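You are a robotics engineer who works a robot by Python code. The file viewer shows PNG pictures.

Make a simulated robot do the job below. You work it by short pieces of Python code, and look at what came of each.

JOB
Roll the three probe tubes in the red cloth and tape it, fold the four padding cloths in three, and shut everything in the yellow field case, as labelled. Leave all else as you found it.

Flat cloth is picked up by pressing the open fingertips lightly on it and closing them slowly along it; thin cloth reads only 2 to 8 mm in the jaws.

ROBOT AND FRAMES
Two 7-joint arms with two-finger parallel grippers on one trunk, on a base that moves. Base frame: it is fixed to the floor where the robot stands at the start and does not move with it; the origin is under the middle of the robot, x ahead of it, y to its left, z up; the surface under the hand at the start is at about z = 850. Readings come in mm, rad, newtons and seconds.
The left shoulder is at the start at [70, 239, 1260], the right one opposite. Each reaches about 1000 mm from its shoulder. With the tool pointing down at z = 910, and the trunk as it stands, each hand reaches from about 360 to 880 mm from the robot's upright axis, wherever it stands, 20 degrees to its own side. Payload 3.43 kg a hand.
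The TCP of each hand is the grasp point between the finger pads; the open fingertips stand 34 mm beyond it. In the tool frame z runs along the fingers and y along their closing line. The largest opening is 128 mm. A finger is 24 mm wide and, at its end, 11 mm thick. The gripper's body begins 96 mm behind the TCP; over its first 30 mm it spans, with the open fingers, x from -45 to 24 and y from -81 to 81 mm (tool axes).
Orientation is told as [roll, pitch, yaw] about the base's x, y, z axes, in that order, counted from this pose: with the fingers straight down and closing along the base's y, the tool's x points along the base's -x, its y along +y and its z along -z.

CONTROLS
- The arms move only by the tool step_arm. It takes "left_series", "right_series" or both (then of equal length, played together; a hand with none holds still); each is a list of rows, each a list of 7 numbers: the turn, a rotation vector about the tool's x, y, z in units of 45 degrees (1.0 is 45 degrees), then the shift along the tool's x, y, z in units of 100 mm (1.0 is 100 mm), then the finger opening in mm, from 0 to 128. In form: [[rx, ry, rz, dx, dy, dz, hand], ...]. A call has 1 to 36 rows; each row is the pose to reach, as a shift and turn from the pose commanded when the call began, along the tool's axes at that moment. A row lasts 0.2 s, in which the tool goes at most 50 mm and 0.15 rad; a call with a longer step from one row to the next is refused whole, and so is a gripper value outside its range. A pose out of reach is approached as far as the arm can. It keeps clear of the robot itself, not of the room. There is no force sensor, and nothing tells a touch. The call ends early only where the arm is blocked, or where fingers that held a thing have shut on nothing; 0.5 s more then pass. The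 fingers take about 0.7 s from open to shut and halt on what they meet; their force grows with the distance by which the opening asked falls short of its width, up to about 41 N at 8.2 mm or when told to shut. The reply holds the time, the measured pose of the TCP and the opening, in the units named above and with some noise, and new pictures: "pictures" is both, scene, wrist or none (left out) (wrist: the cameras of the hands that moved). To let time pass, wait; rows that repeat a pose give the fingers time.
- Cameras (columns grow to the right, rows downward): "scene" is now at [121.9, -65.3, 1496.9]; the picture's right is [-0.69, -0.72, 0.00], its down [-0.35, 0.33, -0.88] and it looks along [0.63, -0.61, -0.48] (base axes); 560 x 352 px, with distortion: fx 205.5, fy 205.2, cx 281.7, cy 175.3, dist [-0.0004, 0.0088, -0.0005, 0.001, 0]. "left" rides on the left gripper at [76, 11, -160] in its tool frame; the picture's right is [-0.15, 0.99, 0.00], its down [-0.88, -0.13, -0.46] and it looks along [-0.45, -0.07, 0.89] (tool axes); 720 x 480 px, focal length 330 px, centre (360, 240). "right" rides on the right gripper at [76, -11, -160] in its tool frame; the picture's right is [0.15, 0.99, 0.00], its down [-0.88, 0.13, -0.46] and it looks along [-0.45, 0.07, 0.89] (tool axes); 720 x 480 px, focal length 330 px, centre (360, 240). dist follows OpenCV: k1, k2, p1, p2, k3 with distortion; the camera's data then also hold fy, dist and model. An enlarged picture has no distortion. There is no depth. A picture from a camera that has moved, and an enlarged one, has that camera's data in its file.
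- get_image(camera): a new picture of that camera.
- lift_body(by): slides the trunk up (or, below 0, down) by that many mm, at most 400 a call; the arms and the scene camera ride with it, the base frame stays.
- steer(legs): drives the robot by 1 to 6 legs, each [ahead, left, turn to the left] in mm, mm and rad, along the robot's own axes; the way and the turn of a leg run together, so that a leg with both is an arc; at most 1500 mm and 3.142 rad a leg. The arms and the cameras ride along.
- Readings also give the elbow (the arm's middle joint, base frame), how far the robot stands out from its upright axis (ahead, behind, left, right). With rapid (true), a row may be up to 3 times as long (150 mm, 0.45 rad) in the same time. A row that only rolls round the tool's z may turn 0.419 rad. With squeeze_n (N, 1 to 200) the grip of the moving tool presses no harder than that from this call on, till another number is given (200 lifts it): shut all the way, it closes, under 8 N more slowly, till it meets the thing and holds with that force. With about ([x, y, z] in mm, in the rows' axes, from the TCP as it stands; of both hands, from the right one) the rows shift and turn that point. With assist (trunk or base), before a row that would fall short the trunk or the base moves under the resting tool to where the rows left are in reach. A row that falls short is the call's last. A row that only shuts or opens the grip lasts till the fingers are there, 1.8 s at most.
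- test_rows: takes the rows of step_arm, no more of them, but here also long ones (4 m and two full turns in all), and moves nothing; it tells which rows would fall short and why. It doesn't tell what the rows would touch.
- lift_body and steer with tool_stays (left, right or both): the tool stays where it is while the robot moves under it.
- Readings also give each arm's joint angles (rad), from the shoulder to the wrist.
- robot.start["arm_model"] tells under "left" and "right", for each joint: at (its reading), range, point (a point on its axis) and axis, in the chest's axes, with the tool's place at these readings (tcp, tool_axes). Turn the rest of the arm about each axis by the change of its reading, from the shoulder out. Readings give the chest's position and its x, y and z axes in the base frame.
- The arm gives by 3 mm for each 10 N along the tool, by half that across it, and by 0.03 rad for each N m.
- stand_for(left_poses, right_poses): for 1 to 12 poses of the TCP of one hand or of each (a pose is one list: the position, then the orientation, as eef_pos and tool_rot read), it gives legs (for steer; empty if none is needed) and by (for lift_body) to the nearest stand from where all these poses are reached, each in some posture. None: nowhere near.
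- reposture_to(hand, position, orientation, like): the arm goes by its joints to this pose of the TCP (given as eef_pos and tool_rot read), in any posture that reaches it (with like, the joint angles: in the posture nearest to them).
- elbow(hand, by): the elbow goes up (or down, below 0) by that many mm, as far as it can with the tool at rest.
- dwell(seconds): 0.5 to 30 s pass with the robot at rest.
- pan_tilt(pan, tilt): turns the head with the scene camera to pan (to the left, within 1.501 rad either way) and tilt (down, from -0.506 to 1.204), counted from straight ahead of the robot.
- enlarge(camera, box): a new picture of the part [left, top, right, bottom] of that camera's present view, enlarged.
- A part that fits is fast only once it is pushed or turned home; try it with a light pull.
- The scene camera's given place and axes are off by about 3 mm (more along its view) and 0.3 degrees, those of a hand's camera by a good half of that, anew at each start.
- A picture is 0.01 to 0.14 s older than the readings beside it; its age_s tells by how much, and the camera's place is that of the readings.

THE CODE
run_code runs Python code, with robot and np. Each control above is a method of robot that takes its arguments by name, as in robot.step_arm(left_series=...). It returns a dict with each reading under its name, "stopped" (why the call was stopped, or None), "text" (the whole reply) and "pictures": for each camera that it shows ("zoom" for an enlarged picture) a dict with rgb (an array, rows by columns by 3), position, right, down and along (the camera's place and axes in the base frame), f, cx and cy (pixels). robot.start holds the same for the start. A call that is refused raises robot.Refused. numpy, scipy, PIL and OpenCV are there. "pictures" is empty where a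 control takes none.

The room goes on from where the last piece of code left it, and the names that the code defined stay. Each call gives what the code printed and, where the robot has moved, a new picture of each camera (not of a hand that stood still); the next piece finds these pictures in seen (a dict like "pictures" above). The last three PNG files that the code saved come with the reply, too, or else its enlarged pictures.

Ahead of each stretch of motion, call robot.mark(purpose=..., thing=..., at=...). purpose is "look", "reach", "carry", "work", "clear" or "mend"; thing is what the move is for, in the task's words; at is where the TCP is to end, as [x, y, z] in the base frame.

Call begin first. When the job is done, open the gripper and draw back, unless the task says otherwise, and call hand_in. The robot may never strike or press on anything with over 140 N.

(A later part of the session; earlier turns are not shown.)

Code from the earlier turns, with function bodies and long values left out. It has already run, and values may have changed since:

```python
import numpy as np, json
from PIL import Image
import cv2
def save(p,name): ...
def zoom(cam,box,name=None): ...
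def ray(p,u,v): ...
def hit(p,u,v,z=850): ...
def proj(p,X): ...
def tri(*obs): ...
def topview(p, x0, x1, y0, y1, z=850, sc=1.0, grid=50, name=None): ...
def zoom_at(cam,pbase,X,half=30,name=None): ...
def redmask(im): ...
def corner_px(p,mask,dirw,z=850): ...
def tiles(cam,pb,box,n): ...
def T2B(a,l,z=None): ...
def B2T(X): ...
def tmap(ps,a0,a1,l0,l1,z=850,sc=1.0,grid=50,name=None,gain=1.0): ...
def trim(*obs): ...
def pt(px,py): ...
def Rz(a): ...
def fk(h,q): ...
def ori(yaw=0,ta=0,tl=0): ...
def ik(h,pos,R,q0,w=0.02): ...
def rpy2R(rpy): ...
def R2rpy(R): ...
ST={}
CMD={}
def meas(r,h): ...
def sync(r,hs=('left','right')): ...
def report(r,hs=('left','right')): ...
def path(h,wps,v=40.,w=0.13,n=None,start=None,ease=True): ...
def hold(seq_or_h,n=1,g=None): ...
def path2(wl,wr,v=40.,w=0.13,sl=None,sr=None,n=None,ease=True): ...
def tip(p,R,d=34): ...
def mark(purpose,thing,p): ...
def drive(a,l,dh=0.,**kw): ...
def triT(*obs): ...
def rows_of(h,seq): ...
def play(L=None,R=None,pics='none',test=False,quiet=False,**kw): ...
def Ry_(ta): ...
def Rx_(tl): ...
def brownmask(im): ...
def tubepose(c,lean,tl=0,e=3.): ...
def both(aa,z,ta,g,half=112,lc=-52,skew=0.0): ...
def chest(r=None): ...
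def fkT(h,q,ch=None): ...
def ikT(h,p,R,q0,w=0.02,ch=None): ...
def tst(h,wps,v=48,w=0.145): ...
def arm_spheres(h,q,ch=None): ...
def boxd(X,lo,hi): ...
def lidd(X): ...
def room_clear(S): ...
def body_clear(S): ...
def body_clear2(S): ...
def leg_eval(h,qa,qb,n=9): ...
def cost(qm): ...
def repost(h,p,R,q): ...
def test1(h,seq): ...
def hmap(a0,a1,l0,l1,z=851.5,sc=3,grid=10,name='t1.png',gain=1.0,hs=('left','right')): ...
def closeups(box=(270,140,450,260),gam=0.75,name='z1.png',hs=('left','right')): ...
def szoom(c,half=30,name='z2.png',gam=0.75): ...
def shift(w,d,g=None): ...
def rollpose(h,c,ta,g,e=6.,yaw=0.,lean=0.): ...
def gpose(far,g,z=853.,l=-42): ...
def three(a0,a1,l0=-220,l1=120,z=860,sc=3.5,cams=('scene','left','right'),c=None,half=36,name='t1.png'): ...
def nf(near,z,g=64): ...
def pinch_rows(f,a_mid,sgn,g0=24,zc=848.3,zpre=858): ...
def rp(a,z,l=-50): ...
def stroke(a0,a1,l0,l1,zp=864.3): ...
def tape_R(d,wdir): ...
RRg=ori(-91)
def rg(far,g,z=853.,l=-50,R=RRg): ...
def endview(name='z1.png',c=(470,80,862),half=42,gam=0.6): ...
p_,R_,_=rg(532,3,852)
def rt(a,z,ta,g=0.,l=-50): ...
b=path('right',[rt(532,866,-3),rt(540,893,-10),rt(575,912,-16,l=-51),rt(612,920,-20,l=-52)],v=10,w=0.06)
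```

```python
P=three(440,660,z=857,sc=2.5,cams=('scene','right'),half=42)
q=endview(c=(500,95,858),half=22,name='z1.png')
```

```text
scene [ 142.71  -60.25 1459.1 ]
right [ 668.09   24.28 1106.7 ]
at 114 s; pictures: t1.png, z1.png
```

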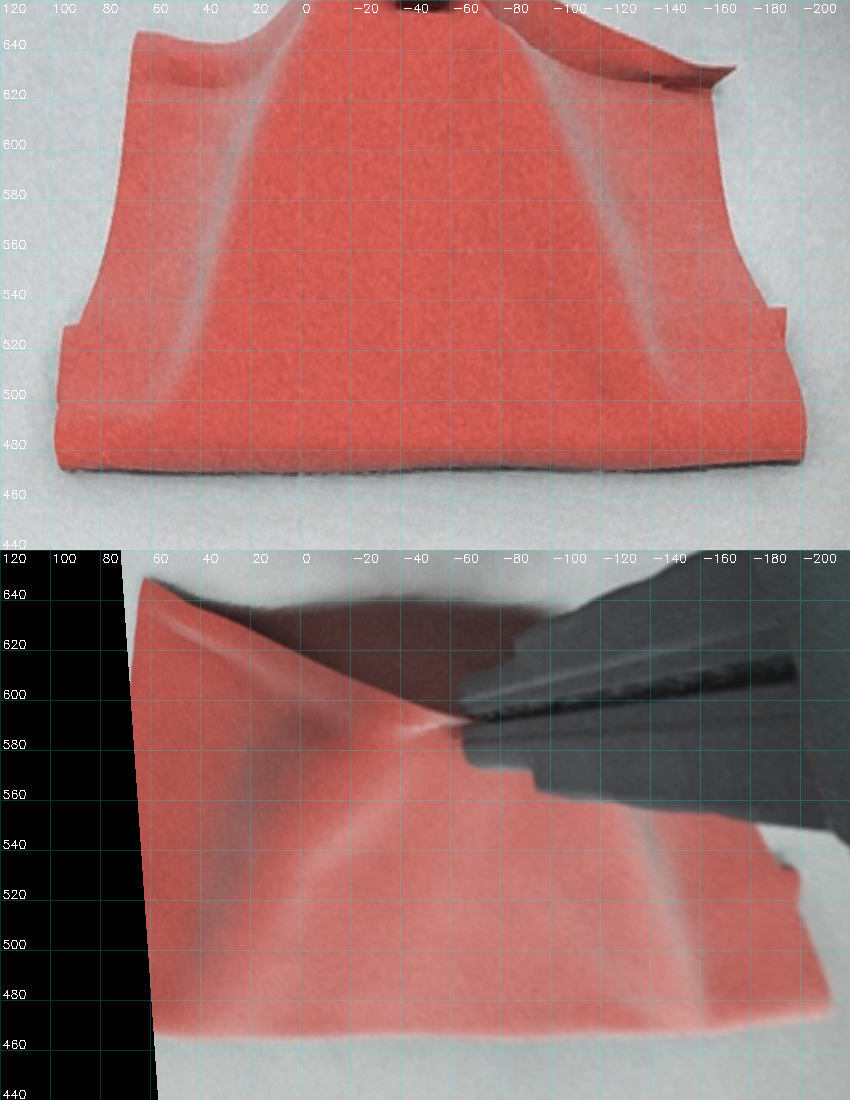

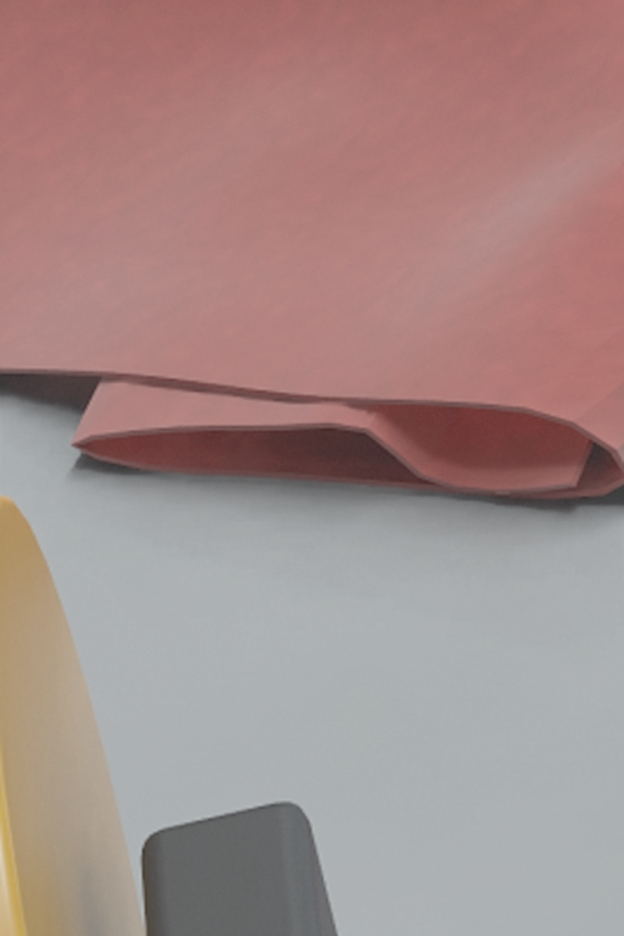

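```python
b=path('right',[rt(620,890,-27,l=-52),rt(623,861,-33,l=-52)],v=12,w=0.06)
dn=np.array([-np.cos(np.radians(33)),0,np.sin(np.radians(33))])
b+=[shift(b[-1],dn*g*0.5,g) for g in (12,24)]; b+=hold(b,1)
r=play(R=b,quiet=True)
mark('reach','roll in the red cloth',rg(535,72)[0])
p0,R0_,_=CMD['right']
RRg=ori(-90)
b=path('right',[(p0-R0_[:,2]*25+[4,0,0],R0_,26),rt(570,910,-14,55),rg(536,72,890,-48,RRg),rg(535,72,872,-48,RRg)],v=28,w=0.1)
r=play(R=b)
endview(c=(520,60,862),half=55);
P=three(440,670,z=857,sc=2.5,cams=('scene','right'),half=42)
```

```text
t 118.4 stopped None | base [ 16.22 -57.56] 0.004 chest z 1258.8
  right T [499.22 -47.94 907.2 ] err [0.22 0.06 1.2 ] rot err 0.006 grip 72.0 elbow [ 495. -388. 1163.] q [ 1.34  0.3  -1.62  1.94 -1.81  1.53  0.09]
scene [ 142.19  -60.6  1459.2 ]
right [ 487.83   28.05 1067.2 ]
at 118 s; pictures: scene, right, z1.png, t1.png
```

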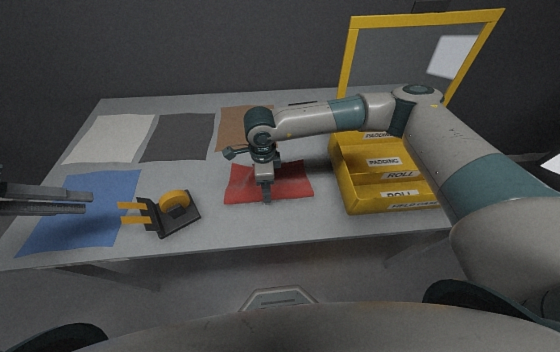

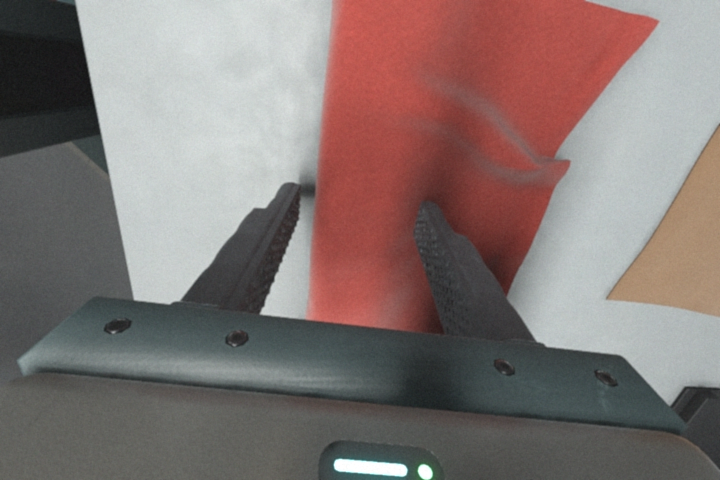

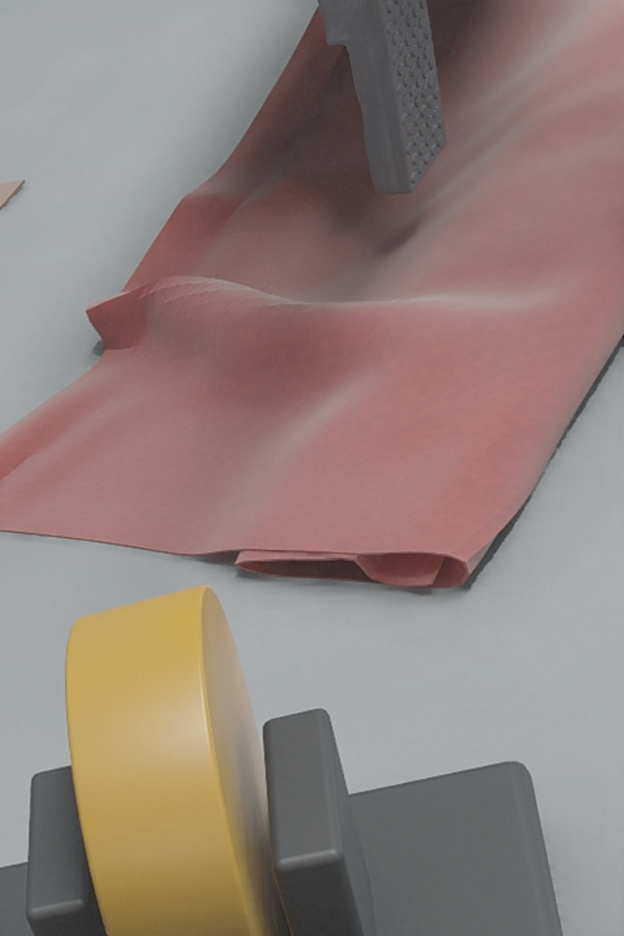

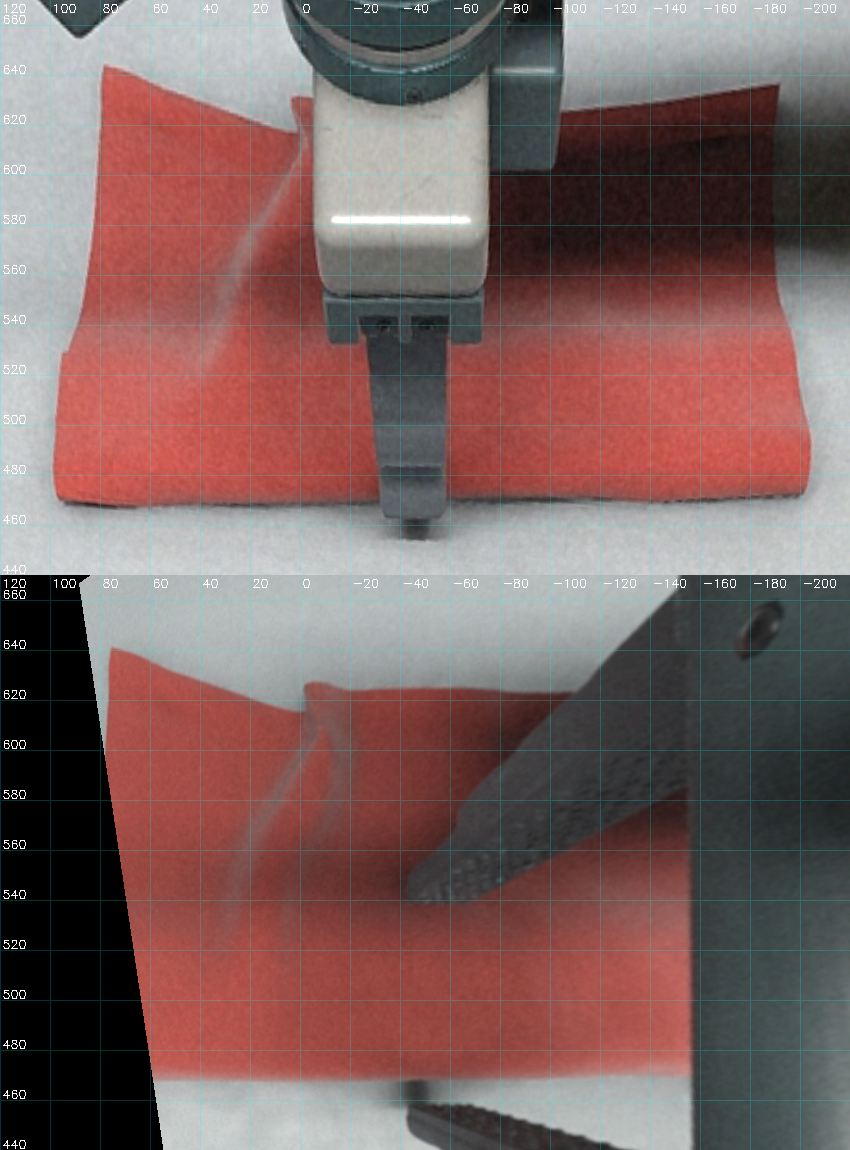

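```python
def rc(a,z,g,l=-48,ta=0):
    R=Ry_(ta)@RRg; return (tip((a,l,z),R),R,g)
b=path('right',[rc(498,851.8,72)],v=10)
b+=[rc(497,851.8,64),rc(496,851.8,57),rc(495,851.8,51),rc(495,851.8,45),rc(495,851.8,42),rc(495,851.8,42)]
r=play(R=b,squeeze_n=14)
endview(c=(500,60,862),half=45);
```

```text
t 121.4 stopped None | base [ 16.22 -57.56] 0.004 chest z 1258.8
  right T [494.88 -48.03 887.5 ] err [-0.12 -0.03  1.7 ] rot err 0.002 grip 47.0 elbow [ 492. -388. 1151.] q [ 1.32  0.29 -1.65  1.94 -1.85  1.52  0.09]
at 121 s; pictures: scene, right, z1.png
```

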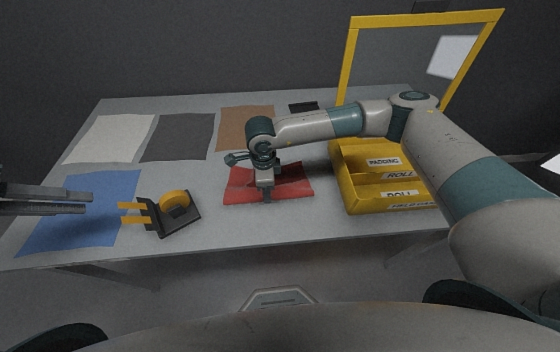

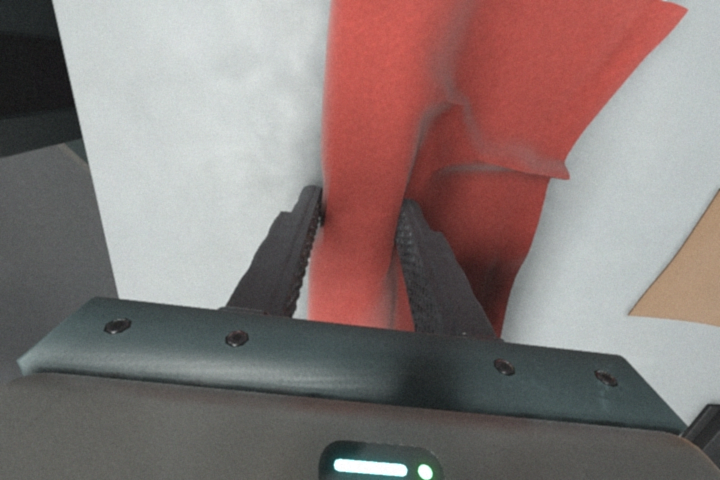

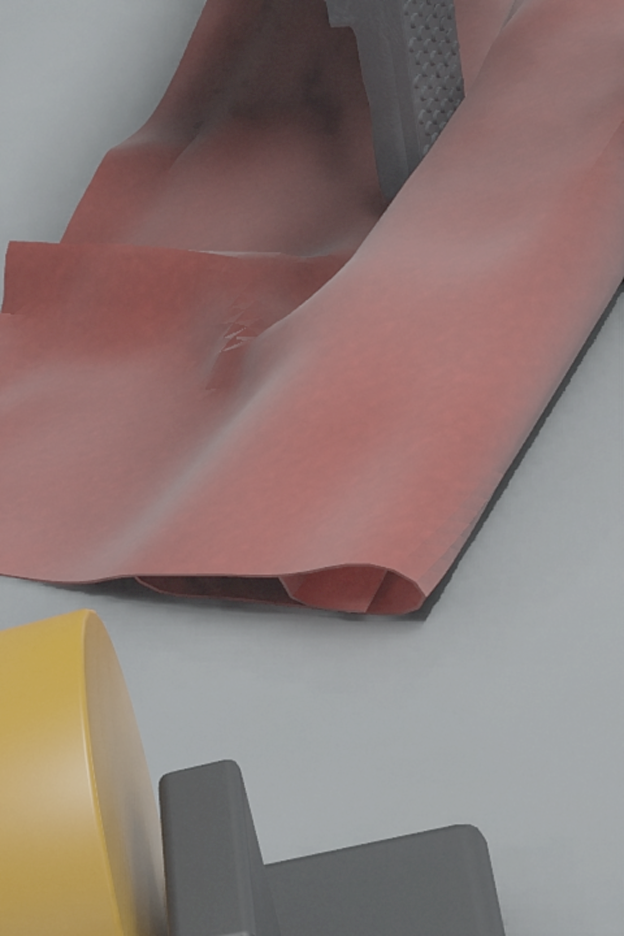

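```python
mark('work','roll in the red cloth',rc(475,975,0)[0])
b=[rc(495,851.8,0)]; b+=path('right',[rc(494,880,0)],v=8,start=b[-1])
r=play(R=b,squeeze_n=14)
if r['right_gripper_width']>25 and not r['stopped']:
    r=play(R=path('right',[rc(488,930,0),rc(470,975,0)],v=18),squeeze_n=14)
endview(c=(490,0,920),half=90);
szoom((480,-52,930),half=52,name='z2.png');
```

```text
t 123.0 stopped None | base [ 16.22 -57.56] 0.004 chest z 1258.7
  right T [494.18 -48.13 915.  ] err [ 0.18 -0.13  1.  ] rot err 0.003 grip 45.8 elbow [ 495. -388. 1167.] q [ 1.35  0.3  -1.61  1.96 -1.8   1.55  0.1 ]
STOPPED t: 124.6
left_eef_pos: [491.2, 260.0, 1049.3]
left_tool_rot: [-0.667, 0.003, 0.209]
left_gripper_width: 28.8
left_joint angles: [1.934, 1.847, -1.913, 2.208, -1.183, 1.141, -2.372]
left_elbow: [170.0, 579.0, 1218.0]
right_eef_pos: [444.6, -177.1, 998.1]
right_tool_rot: [-0.002, 0.002, -1.847]
right_gripper_width: 32.0
right_joint angles: [1.463, 0.295, -1.517, 2.056, -1.655, 1.635, 0.187]
right_elbow: [379.0, -511.0, 1215.0]
right joints allow a turn about the tool's z of: [2.793, -3.142]
trunk travel left (down, up): [-739.0, 201.0]
robot x, y, heading: [-0.2, -59.8, -0.274]
stands out: [560.0, 300.0, 730.0, 390.0]
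chest position: [3.3, -57.3, 1258.7]
chest axes: [[0.9628, -0.2701, -0.0026], [0.2701, 0.9628, -0.0019], [0.0031, 0.0011, 1.0]]
head pan, tilt: [-0.099, 0.949]
stopped in row 6 (right hand): the held thing left the tool; the commanded pose is now the measured one
t 124.6 stopped stopped in row 6 (right hand): the held thing left the tool; the commanded pose is now the measured one | base [ 16.22 -57.56] 0.004 chest z 1258.7
  right T [476.13 -48.29 998.1 ] err [  6.13  -0.29 -10.9 ] rot err 0.003 grip 32.0 elbow [ 505. -387. 1215.] q [ 1.46  0.29 -1.52  2.06 -1.66  1.64  0.19]
at 126 s; pictures: scene, right, z1.png, z2.png
```

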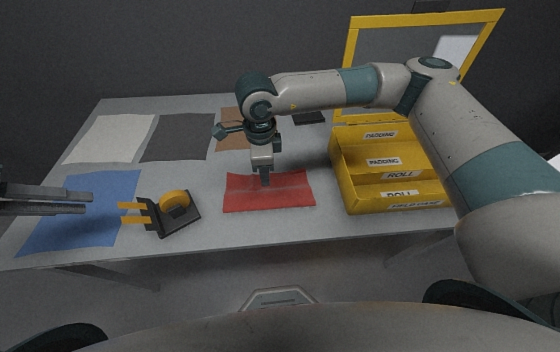

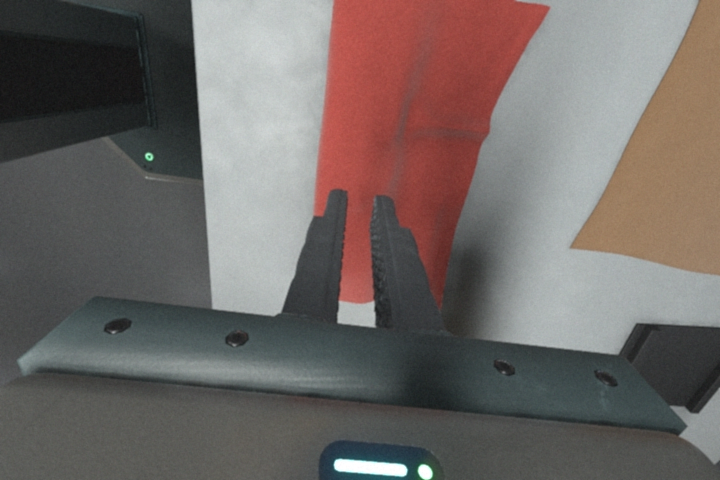

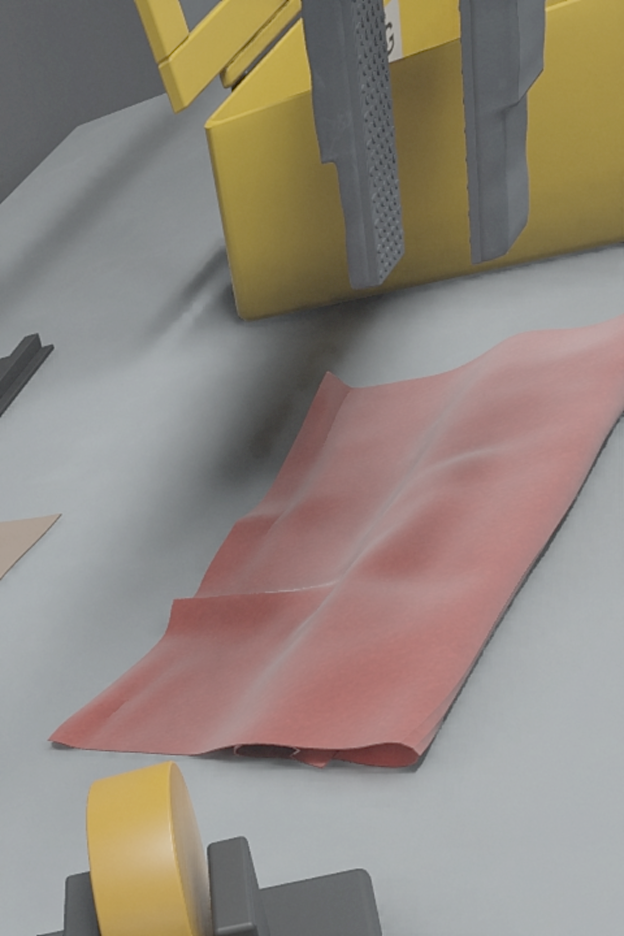

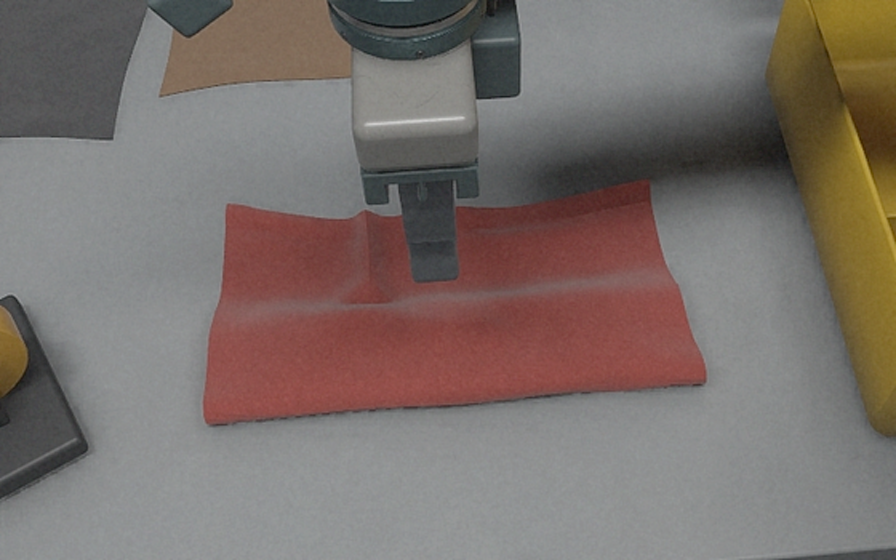

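```python
r=robot.get_image(camera='right'); print(r['text'][:400]); sync(r,('right',)); ST['r']=r
P=three(420,630,z=857,sc=2.5,cams=('scene','right'),half=42)
q=endview(c=(490,95,858),half=26,name='z1.png')
```

```text
taken
Traceback (most recent call last):
  File "code79", line 2, in <module>
    r=robot.get_image(camera='right'); print(r['text'][:400]); sync(r,('right',)); ST['r']=r
                                                               ~~~~^^^^^^^^^^^^^^
  File "code13", line 11, in sync
    p,R=meas(r,h); CMD[h]=[p,R,CMD[h][2] if h in CMD else 128.]
        ~~~~^^^^^
  File "code13", line 8, in meas
    def meas(r,h): return RTB.T@np.array(r[h+'_eef_pos'],float), RTB.T@rpy2R(r[h+'_tool_rot'])
                                         ~^^^^^^^^^^^^^^
KeyError: 'right_eef_pos'
at 126 s; pictures: none, as the robot has not moved
```

```python
P=three(420,630,z=857,sc=2.5,cams=('scene','right'),half=42)
q=endview(c=(490,95,858),half=26,name='z1.png')
print(CMD['right'])
```

```text
scene [ 142.14  -60.41 1459.2 ]
right [ 464.71   27.8  1158.4 ]
[array([476.13, -48.29, 998.1 ]), array([[-0.,  1., -0.],
       [ 1.,  0.,  0.],
       [ 0., -0., -1.]]), 0.0]
at 126 s; pictures: t1.png, z1.png
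```

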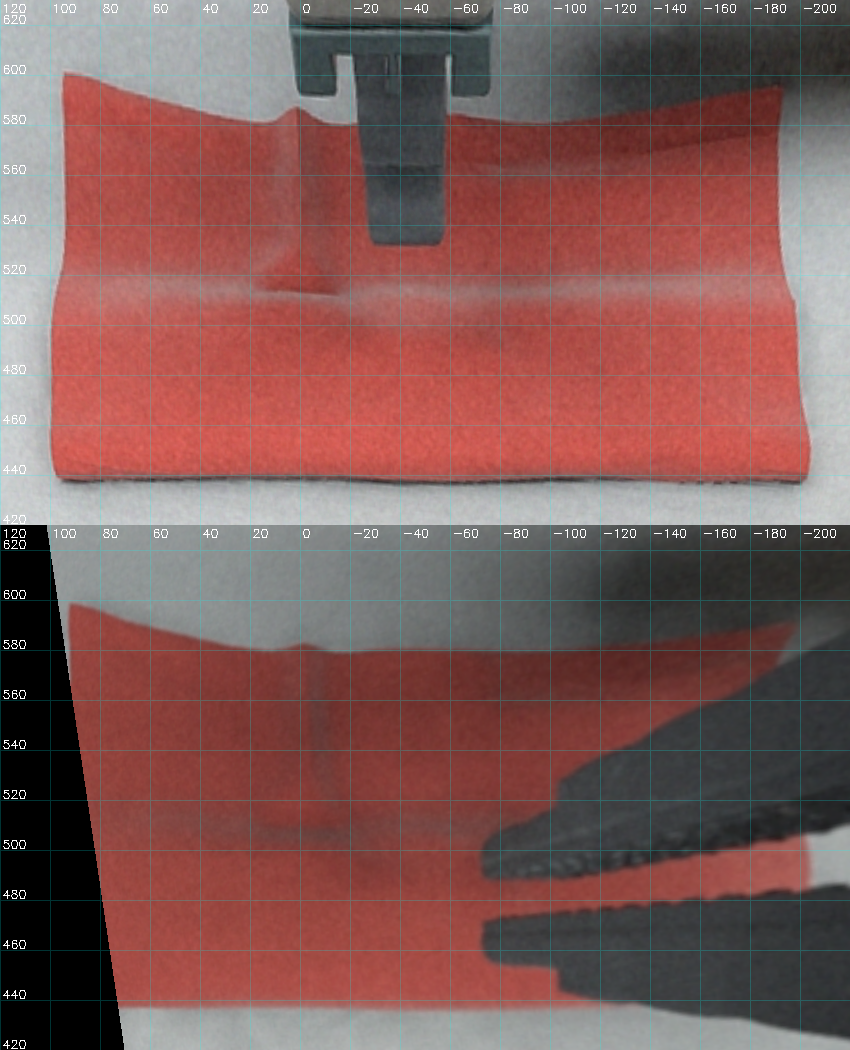

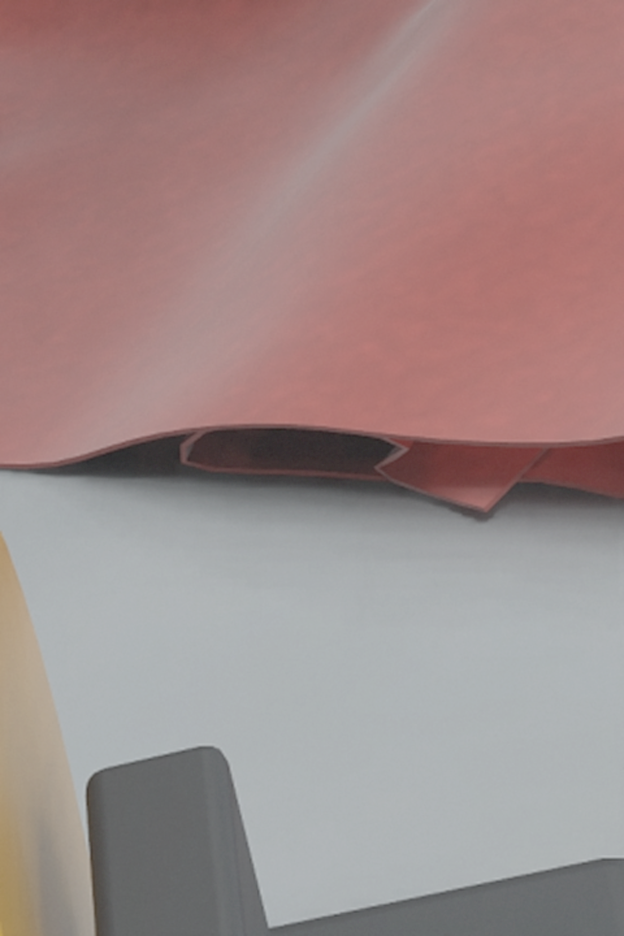

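```python
mark('mend','tail of the red cloth',rc(563,850,24,-52)[0])
b=path('right',[rc(545,915,24,-52),rc(563,875,24,-52),rc(563,849.3,24,-52)],v=28)
for g in (24,20,16,12,8,4,0,0): b.append(rc(563-(24-max(g,3))/2,848.0,g,-52))
r=play(R=b,squeeze_n=200)
if r['right_gripper_width']>0.8:
    b=path('right',[rt(553,868,-3,l=-52),rt(566,892,-10,l=-52),rt(595,906,-17,l=-52)],v=9,w=0.06)
    r=play(R=b)
P=three(420,630,z=857,sc=2.5,cams=('scene',),half=42)
q=endview(c=(500,80,862),half=40,name='z1.png')
```

```text
t 134.2 stopped None | base [ 16.22 -57.56] 0.004 chest z 1258.8
  right T [553.75 -51.72 884.6 ] err [1.25 0.28 2.6 ] rot err 0.002 grip 2.2 elbow [ 493. -386. 1153.] q [ 1.32  0.29 -1.61  1.77 -1.83  1.5  -0.08]
t 137.0 stopped None | base [ 16.22 -57.56] 0.004 chest z 1258.8
  right T [604.52 -51.79 938.7 ] err [-0.42  0.21  0.19] rot err 0.008 grip 1.9 elbow [ 505. -351. 1179.] q [ 1.38  0.21 -1.51  1.37 -1.49  1.66 -0.4 ]
scene [ 142.45  -60.43 1459.1 ]
at 137 s; pictures: scene, right, t1.png, z1.png
```

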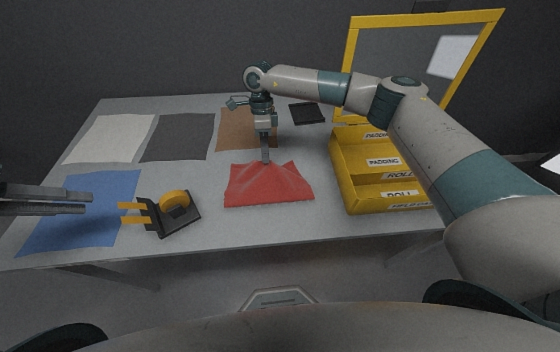

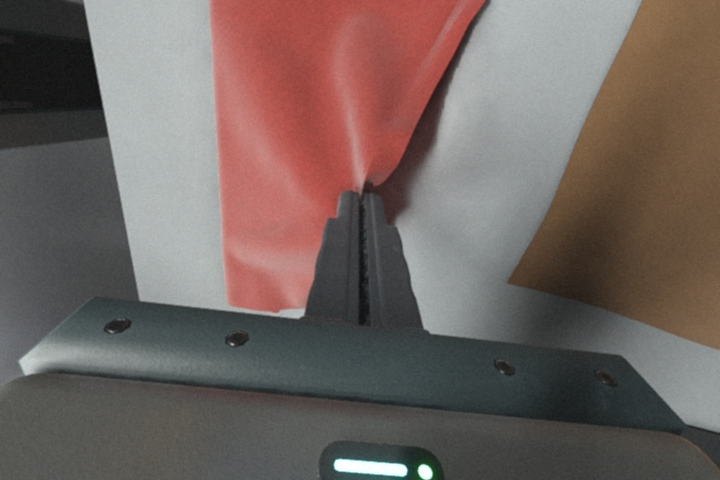

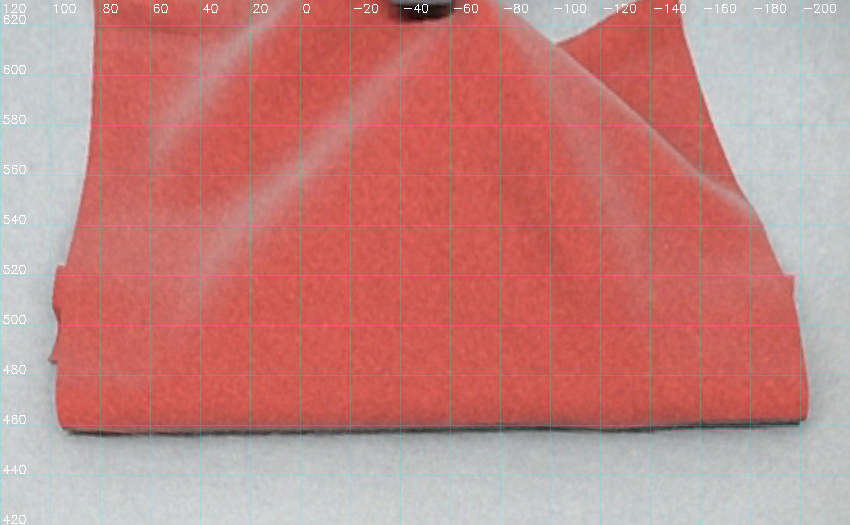

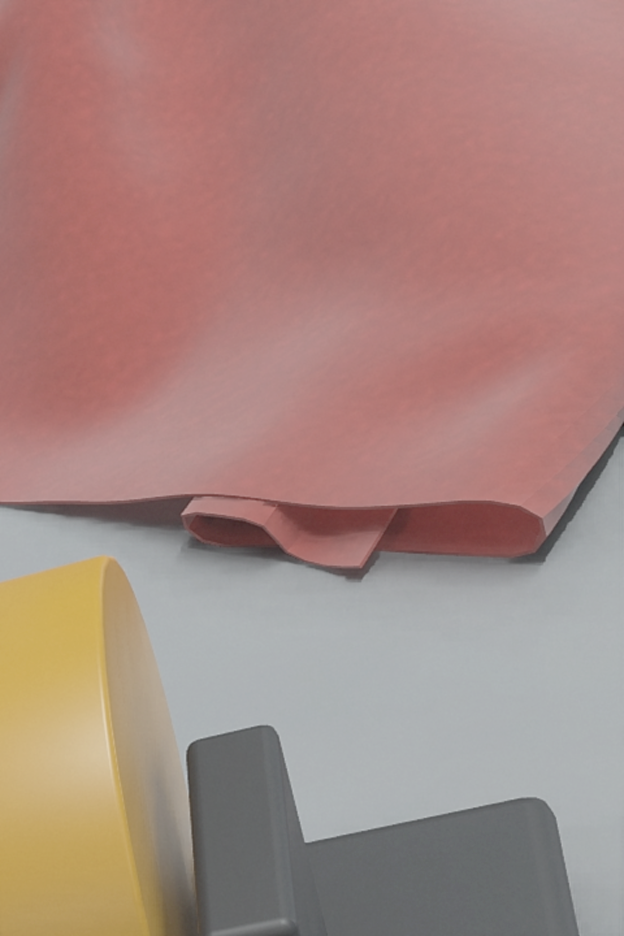

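```python
b=path('right',[rt(601,884,-26,l=-52),rt(603,861,-33,l=-52)],v=12,w=0.06)
dn=np.array([-np.cos(np.radians(33)),0,np.sin(np.radians(33))])
b+=[shift(b[-1],dn*g*0.5,g) for g in (14,28)]; b+=hold(b,1)
p0,R0_,_=b[-1]
b+=path('right',[(p0-R0_[:,2]*20+[10,0,-3],R0_,28),rt(590,915,-15,26,-110),rt(520,900,0,24,-178)],v=28,w=0.1,start=b[-1])
mark('reach','ends of the red roll',rt(518,850,0,24,-178)[0])
r=play(R=b)
P=three(420,660,z=857,sc=2.5,cams=('scene','right'),half=42)
q=endview(c=(520,50,862),half=60,name='z1.png')
```

```text
t 141.2 stopped None | base [ 16.22 -57.56] 0.004 chest z 1258.8
  right T [ 520.36 -177.41  934.4 ] err [0.36 0.59 0.4 ] rot err 0.005 grip 25.3 elbow [ 451. -511. 1182.] q [ 1.36  0.61 -1.55  2.07 -1.78  1.56 -0.1 ]
scene [ 141.9   -61.42 1459.2 ]
right [ 507.59 -101.29 1094.2 ]
at 141 s; pictures: scene, right, t1.png, z1.png
```

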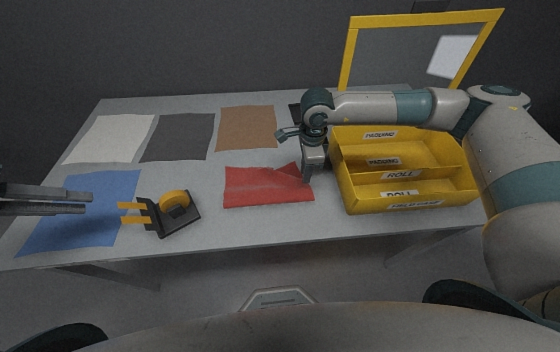

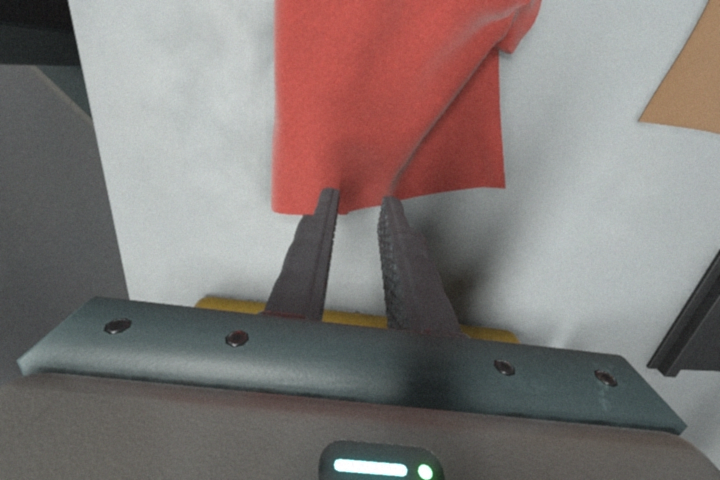

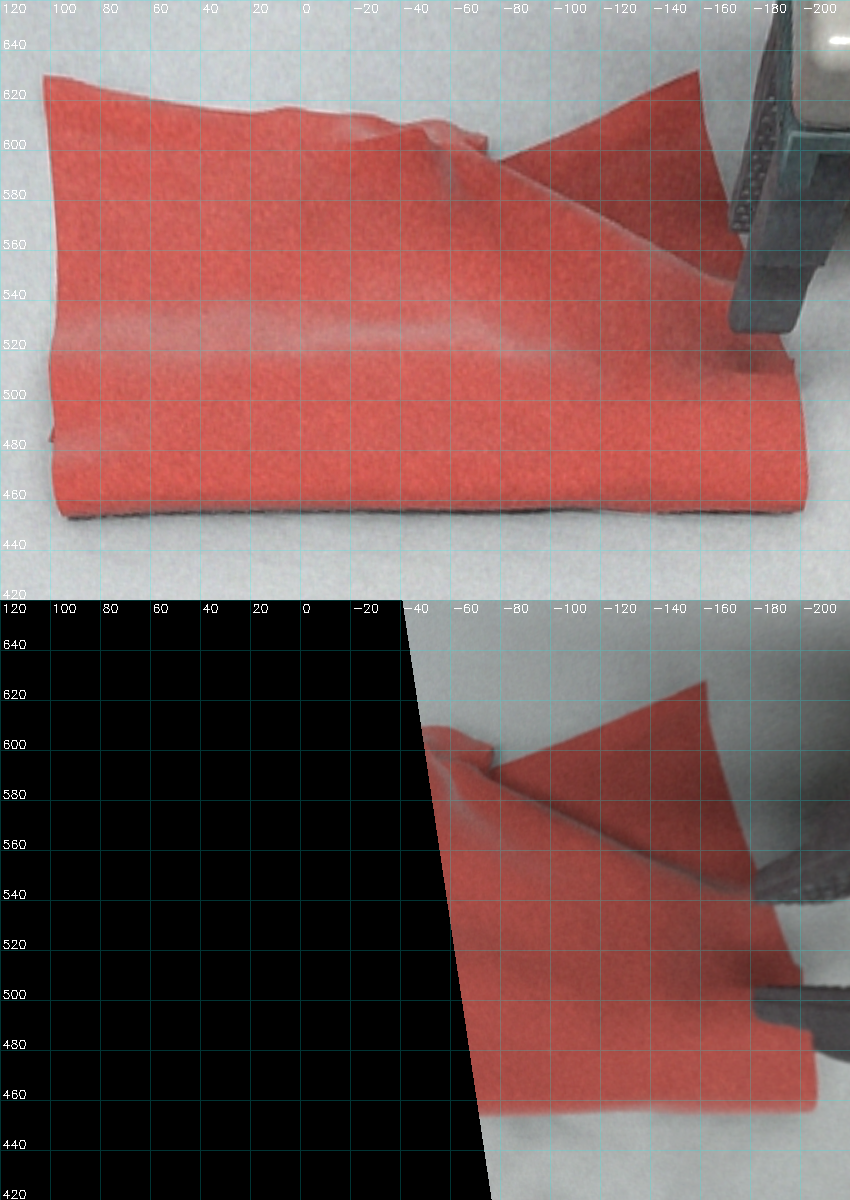

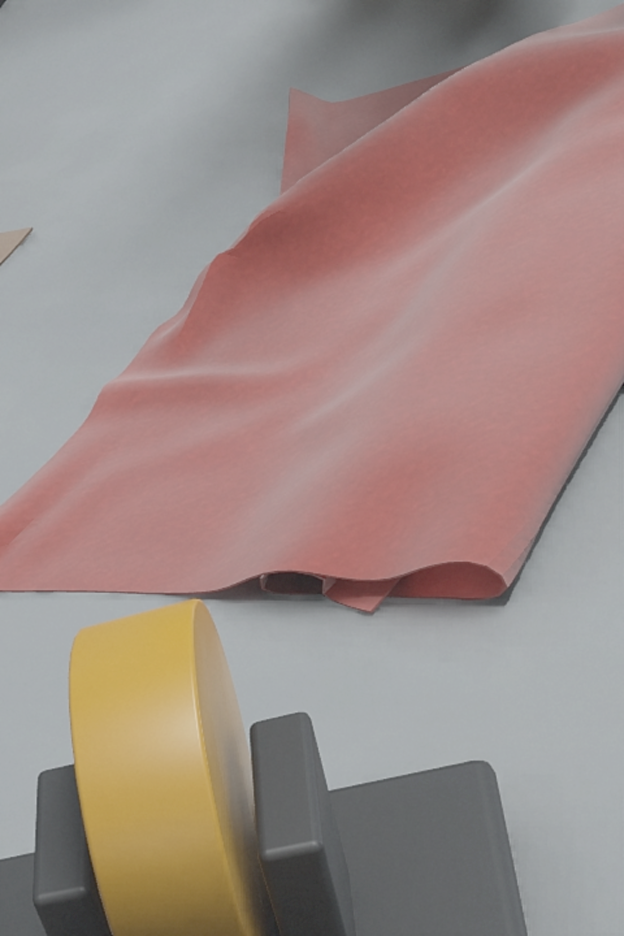

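```python
mark('mend','tail of the red cloth',rc(613,849,12,-186)[0])
b=path('right',[rc(590,895,12,-150),rc(609,868,12,-146),rc(609,849,12,-146)],v=26)
b+=path('right',[rc(613,849,12,-184)],v=9,start=b[-1])
b+=path('right',[rc(610,872,14,-184),rc(560,895,20,-180),rc(510,888,26,-178)],v=26,start=b[-1])
RLg=ori(90)
def lc_(a,z,g,l=80,ta=0):
    R=Ry_(ta)@RLg; return (tip((a,l,z),R),R,g)
a=path('left',[((440,200,1075),ori(55,0,-15),28),lc_(505,950,26,90),lc_(510,888,26,80)],v=40,w=0.12)
a=hold('left',max(0,len(b)-len(a)))+a
t=play(a,b,test=True)
if 'every row' in t['text']:
    r=play(a,b)
    P=three(430,660,z=855,sc=2.5,half=42)
```

```text
17 rows: every row is in reach
t 145.9 stopped None | base [ 16.22 -57.56] 0.004 chest z 1259.7
  left T [511.22  79.45 922.8 ] err [ 1.22 -0.55  0.8 ] rot err 0.007 grip 25.9 elbow [ 461.  388. 1290.] q [ 1.69  0.56 -2.02  2.09 -1.68  1.19 -0.04]
  right T [ 510.17 -178.13  921.8 ] err [ 0.17 -0.13 -0.2 ] rot err 0.002 grip 24.6 elbow [ 449. -512. 1177.] q [ 1.35  0.61 -1.58  2.09 -1.8   1.54 -0.07]
scene [ 144.2   -63.26 1459.9 ]
left [ 501.23    2.97 1082.3 ]
right [ 497.97 -101.85 1081.7 ]
at 146 s; pictures: scene, right, left, t1.png
```

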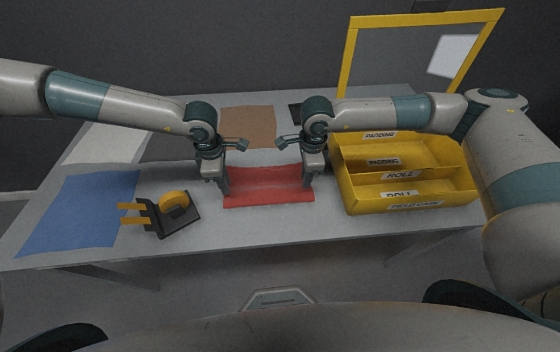

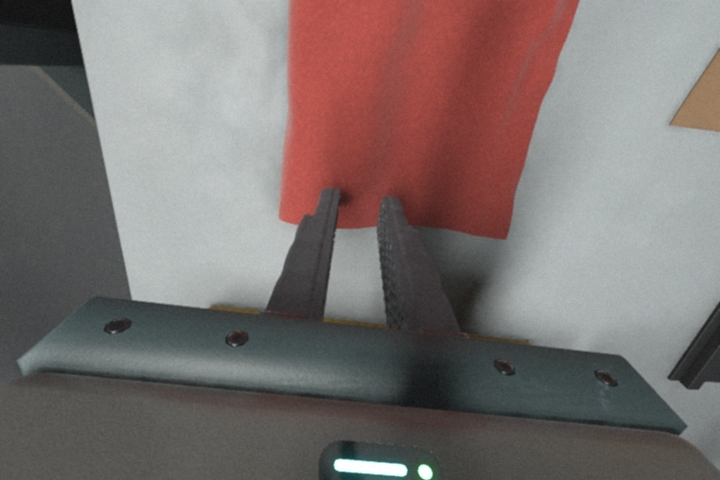

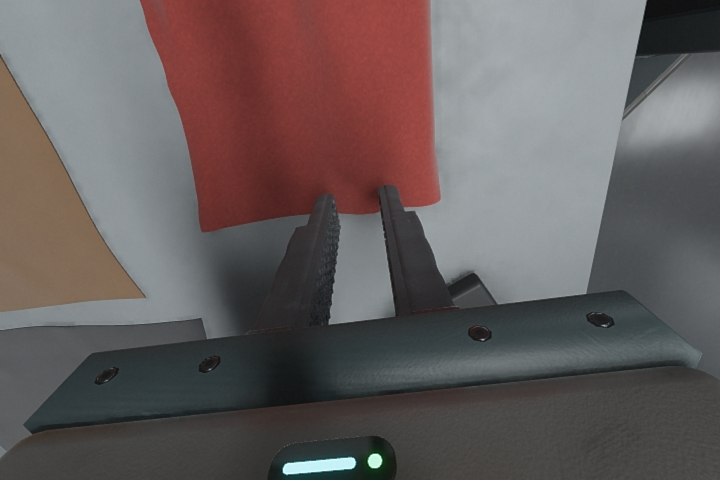

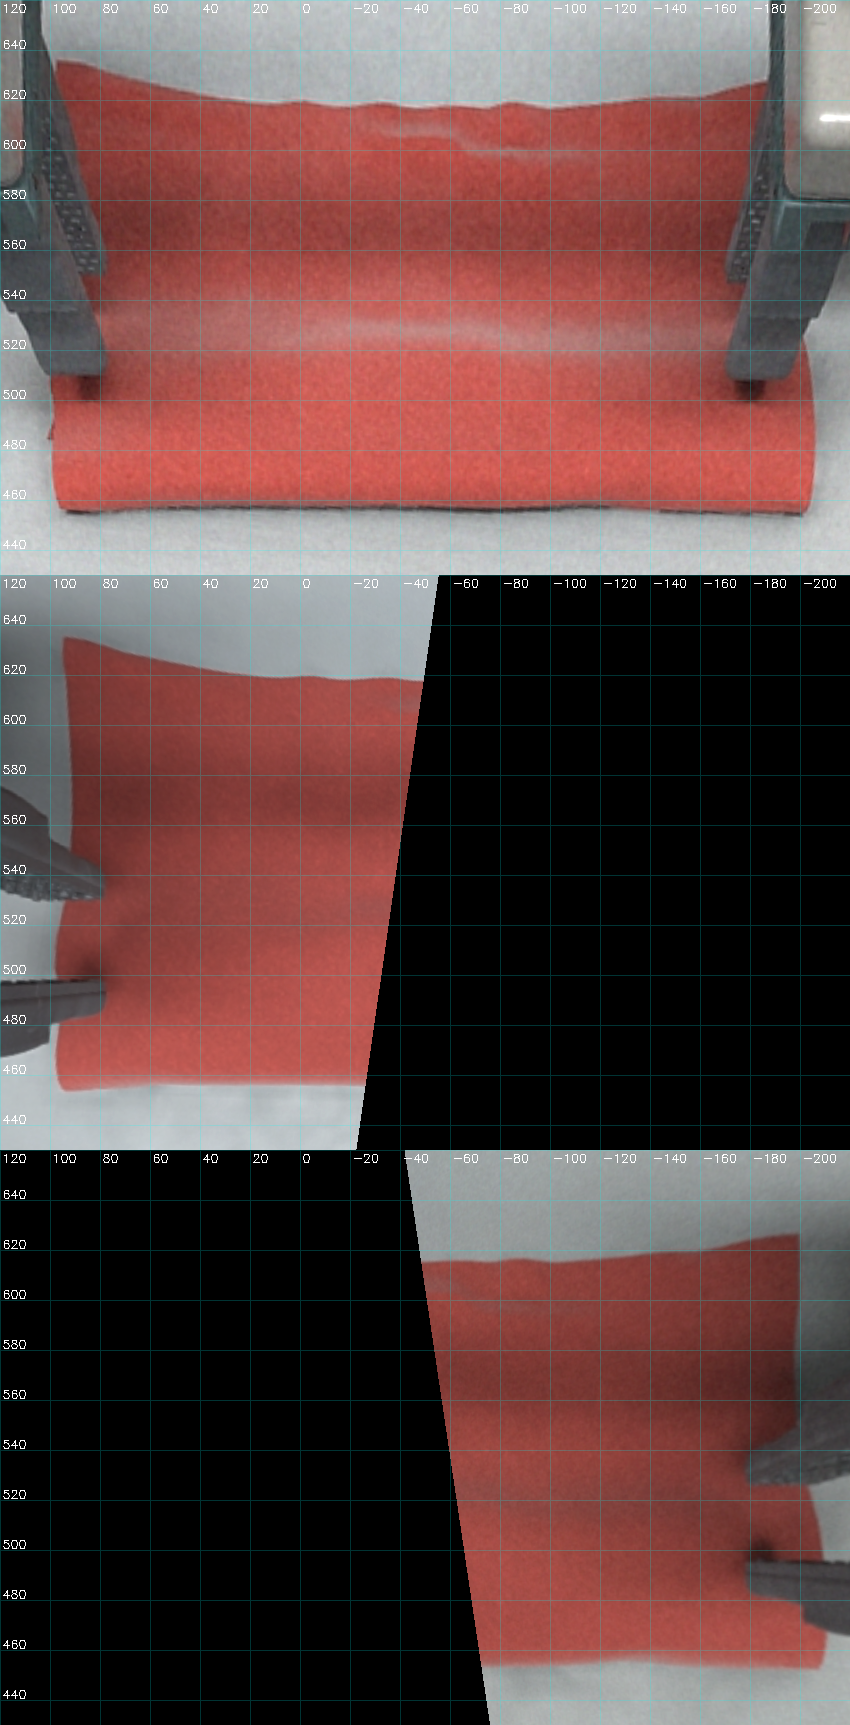

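```python
def ends(a,z,g,ta=0,ll=80,lr=-178,sk=0.): return lc_(a+sk,z,g,ll,ta),rc(a-sk,z,g,lr,ta)
A,B=pinch_rows(lambda a,z,g: ends(a,z,g,sk=0.5),512.5,-1,g0=32,zc=849.3,zpre=866)
r=play(A,B)
closeups(gam=0.7)
```

```text
t 149.0 stopped None | base [ 16.22 -57.56] 0.004 chest z 1256.9
  left T [500.3   79.45 886.7 ] err [ 1.8  -0.55  3.4 ] rot err 0.007 grip 1.9 elbow [ 463.  386. 1267.] q [ 1.64  0.56 -2.06  2.1  -1.77  1.15  0.  ]
  right T [ 498.83 -177.    885.7 ] err [1.33 1.   2.4 ] rot err 0.01 grip 2.9 elbow [ 443. -511. 1152.] q [ 1.29  0.61 -1.61  2.1  -1.89  1.51 -0.06]
at 149 s; pictures: scene, right, left, z1.png
```

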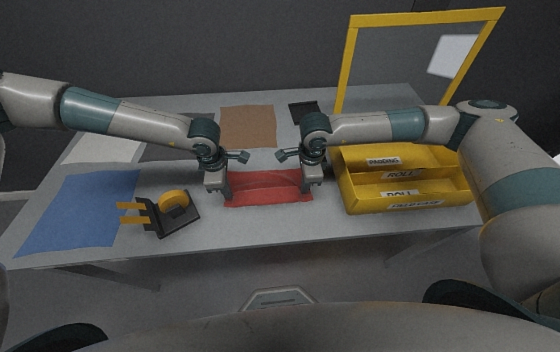

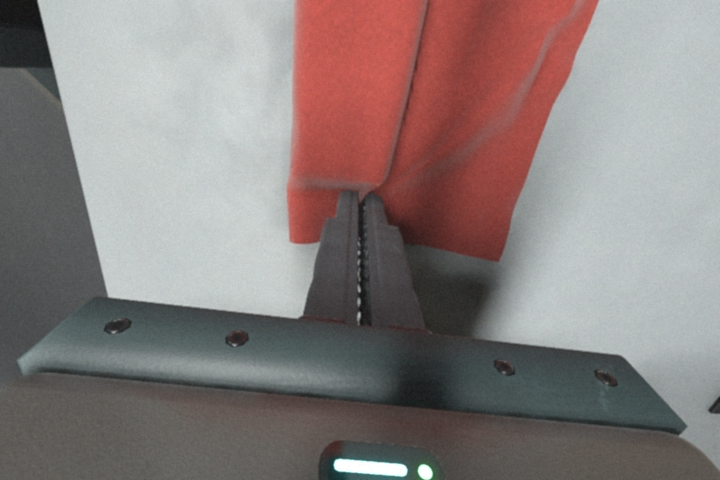

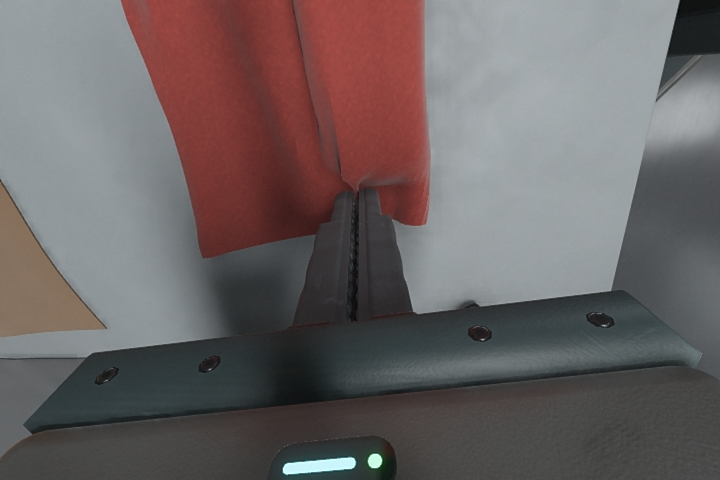

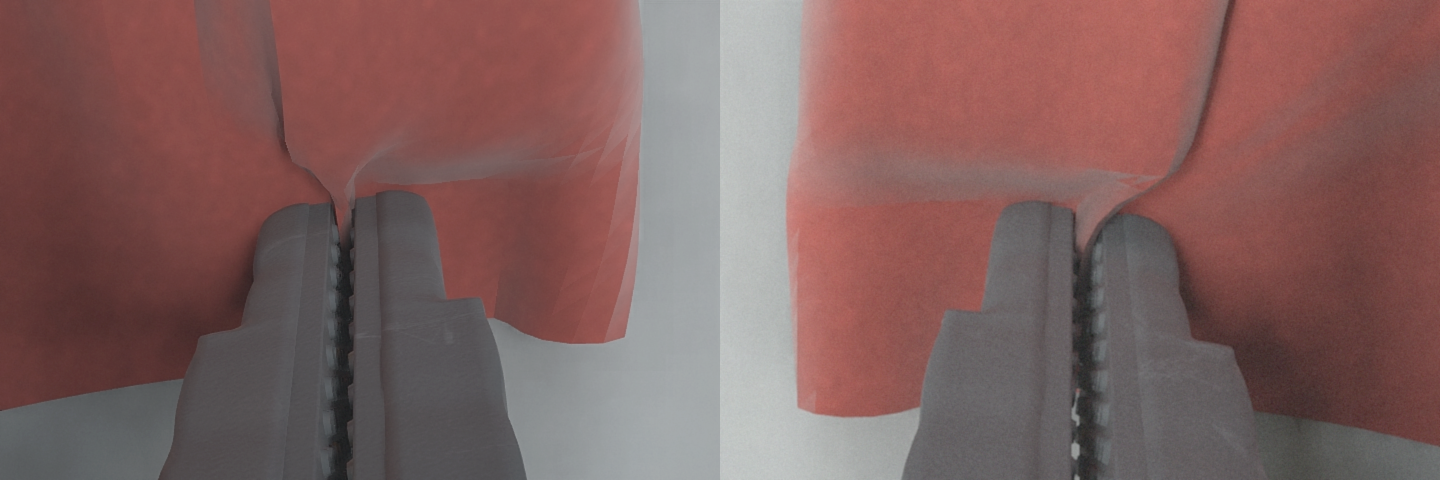

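```python
mark('work','roll in the red cloth',ends(460,862,0,25)[0][0])
W=[ends(497,862,0,0,sk=0.5),ends(493,878,0,2,sk=0.5)]
a,b=path2([w[0] for w in W],[w[1] for w in W],v=7)
r=play(a,b)
szoom((490,-52,870),half=40,name='z2.png');
closeups(box=(240,0,480,300),gam=0.7)
```

```text
t 150.6 stopped None | base [ 16.22 -57.56] 0.004 chest z 1256.8
  left T [493.3   79.95 912.5 ] err [ 0.99 -0.05  0.52] rot err 0.005 grip 1.9 elbow [ 460.  390. 1283.] q [ 1.68  0.57 -2.04  2.17 -1.77  1.18  0.05]
  right T [ 491.31 -178.    912.  ] err [-0.   -0.    0.02] rot err 0.005 grip 2.9 elbow [ 445. -515. 1166.] q [ 1.32  0.61 -1.59  2.17 -1.87  1.55 -0.01]
at 151 s; pictures: scene, right, left, z2.png, z1.png
```

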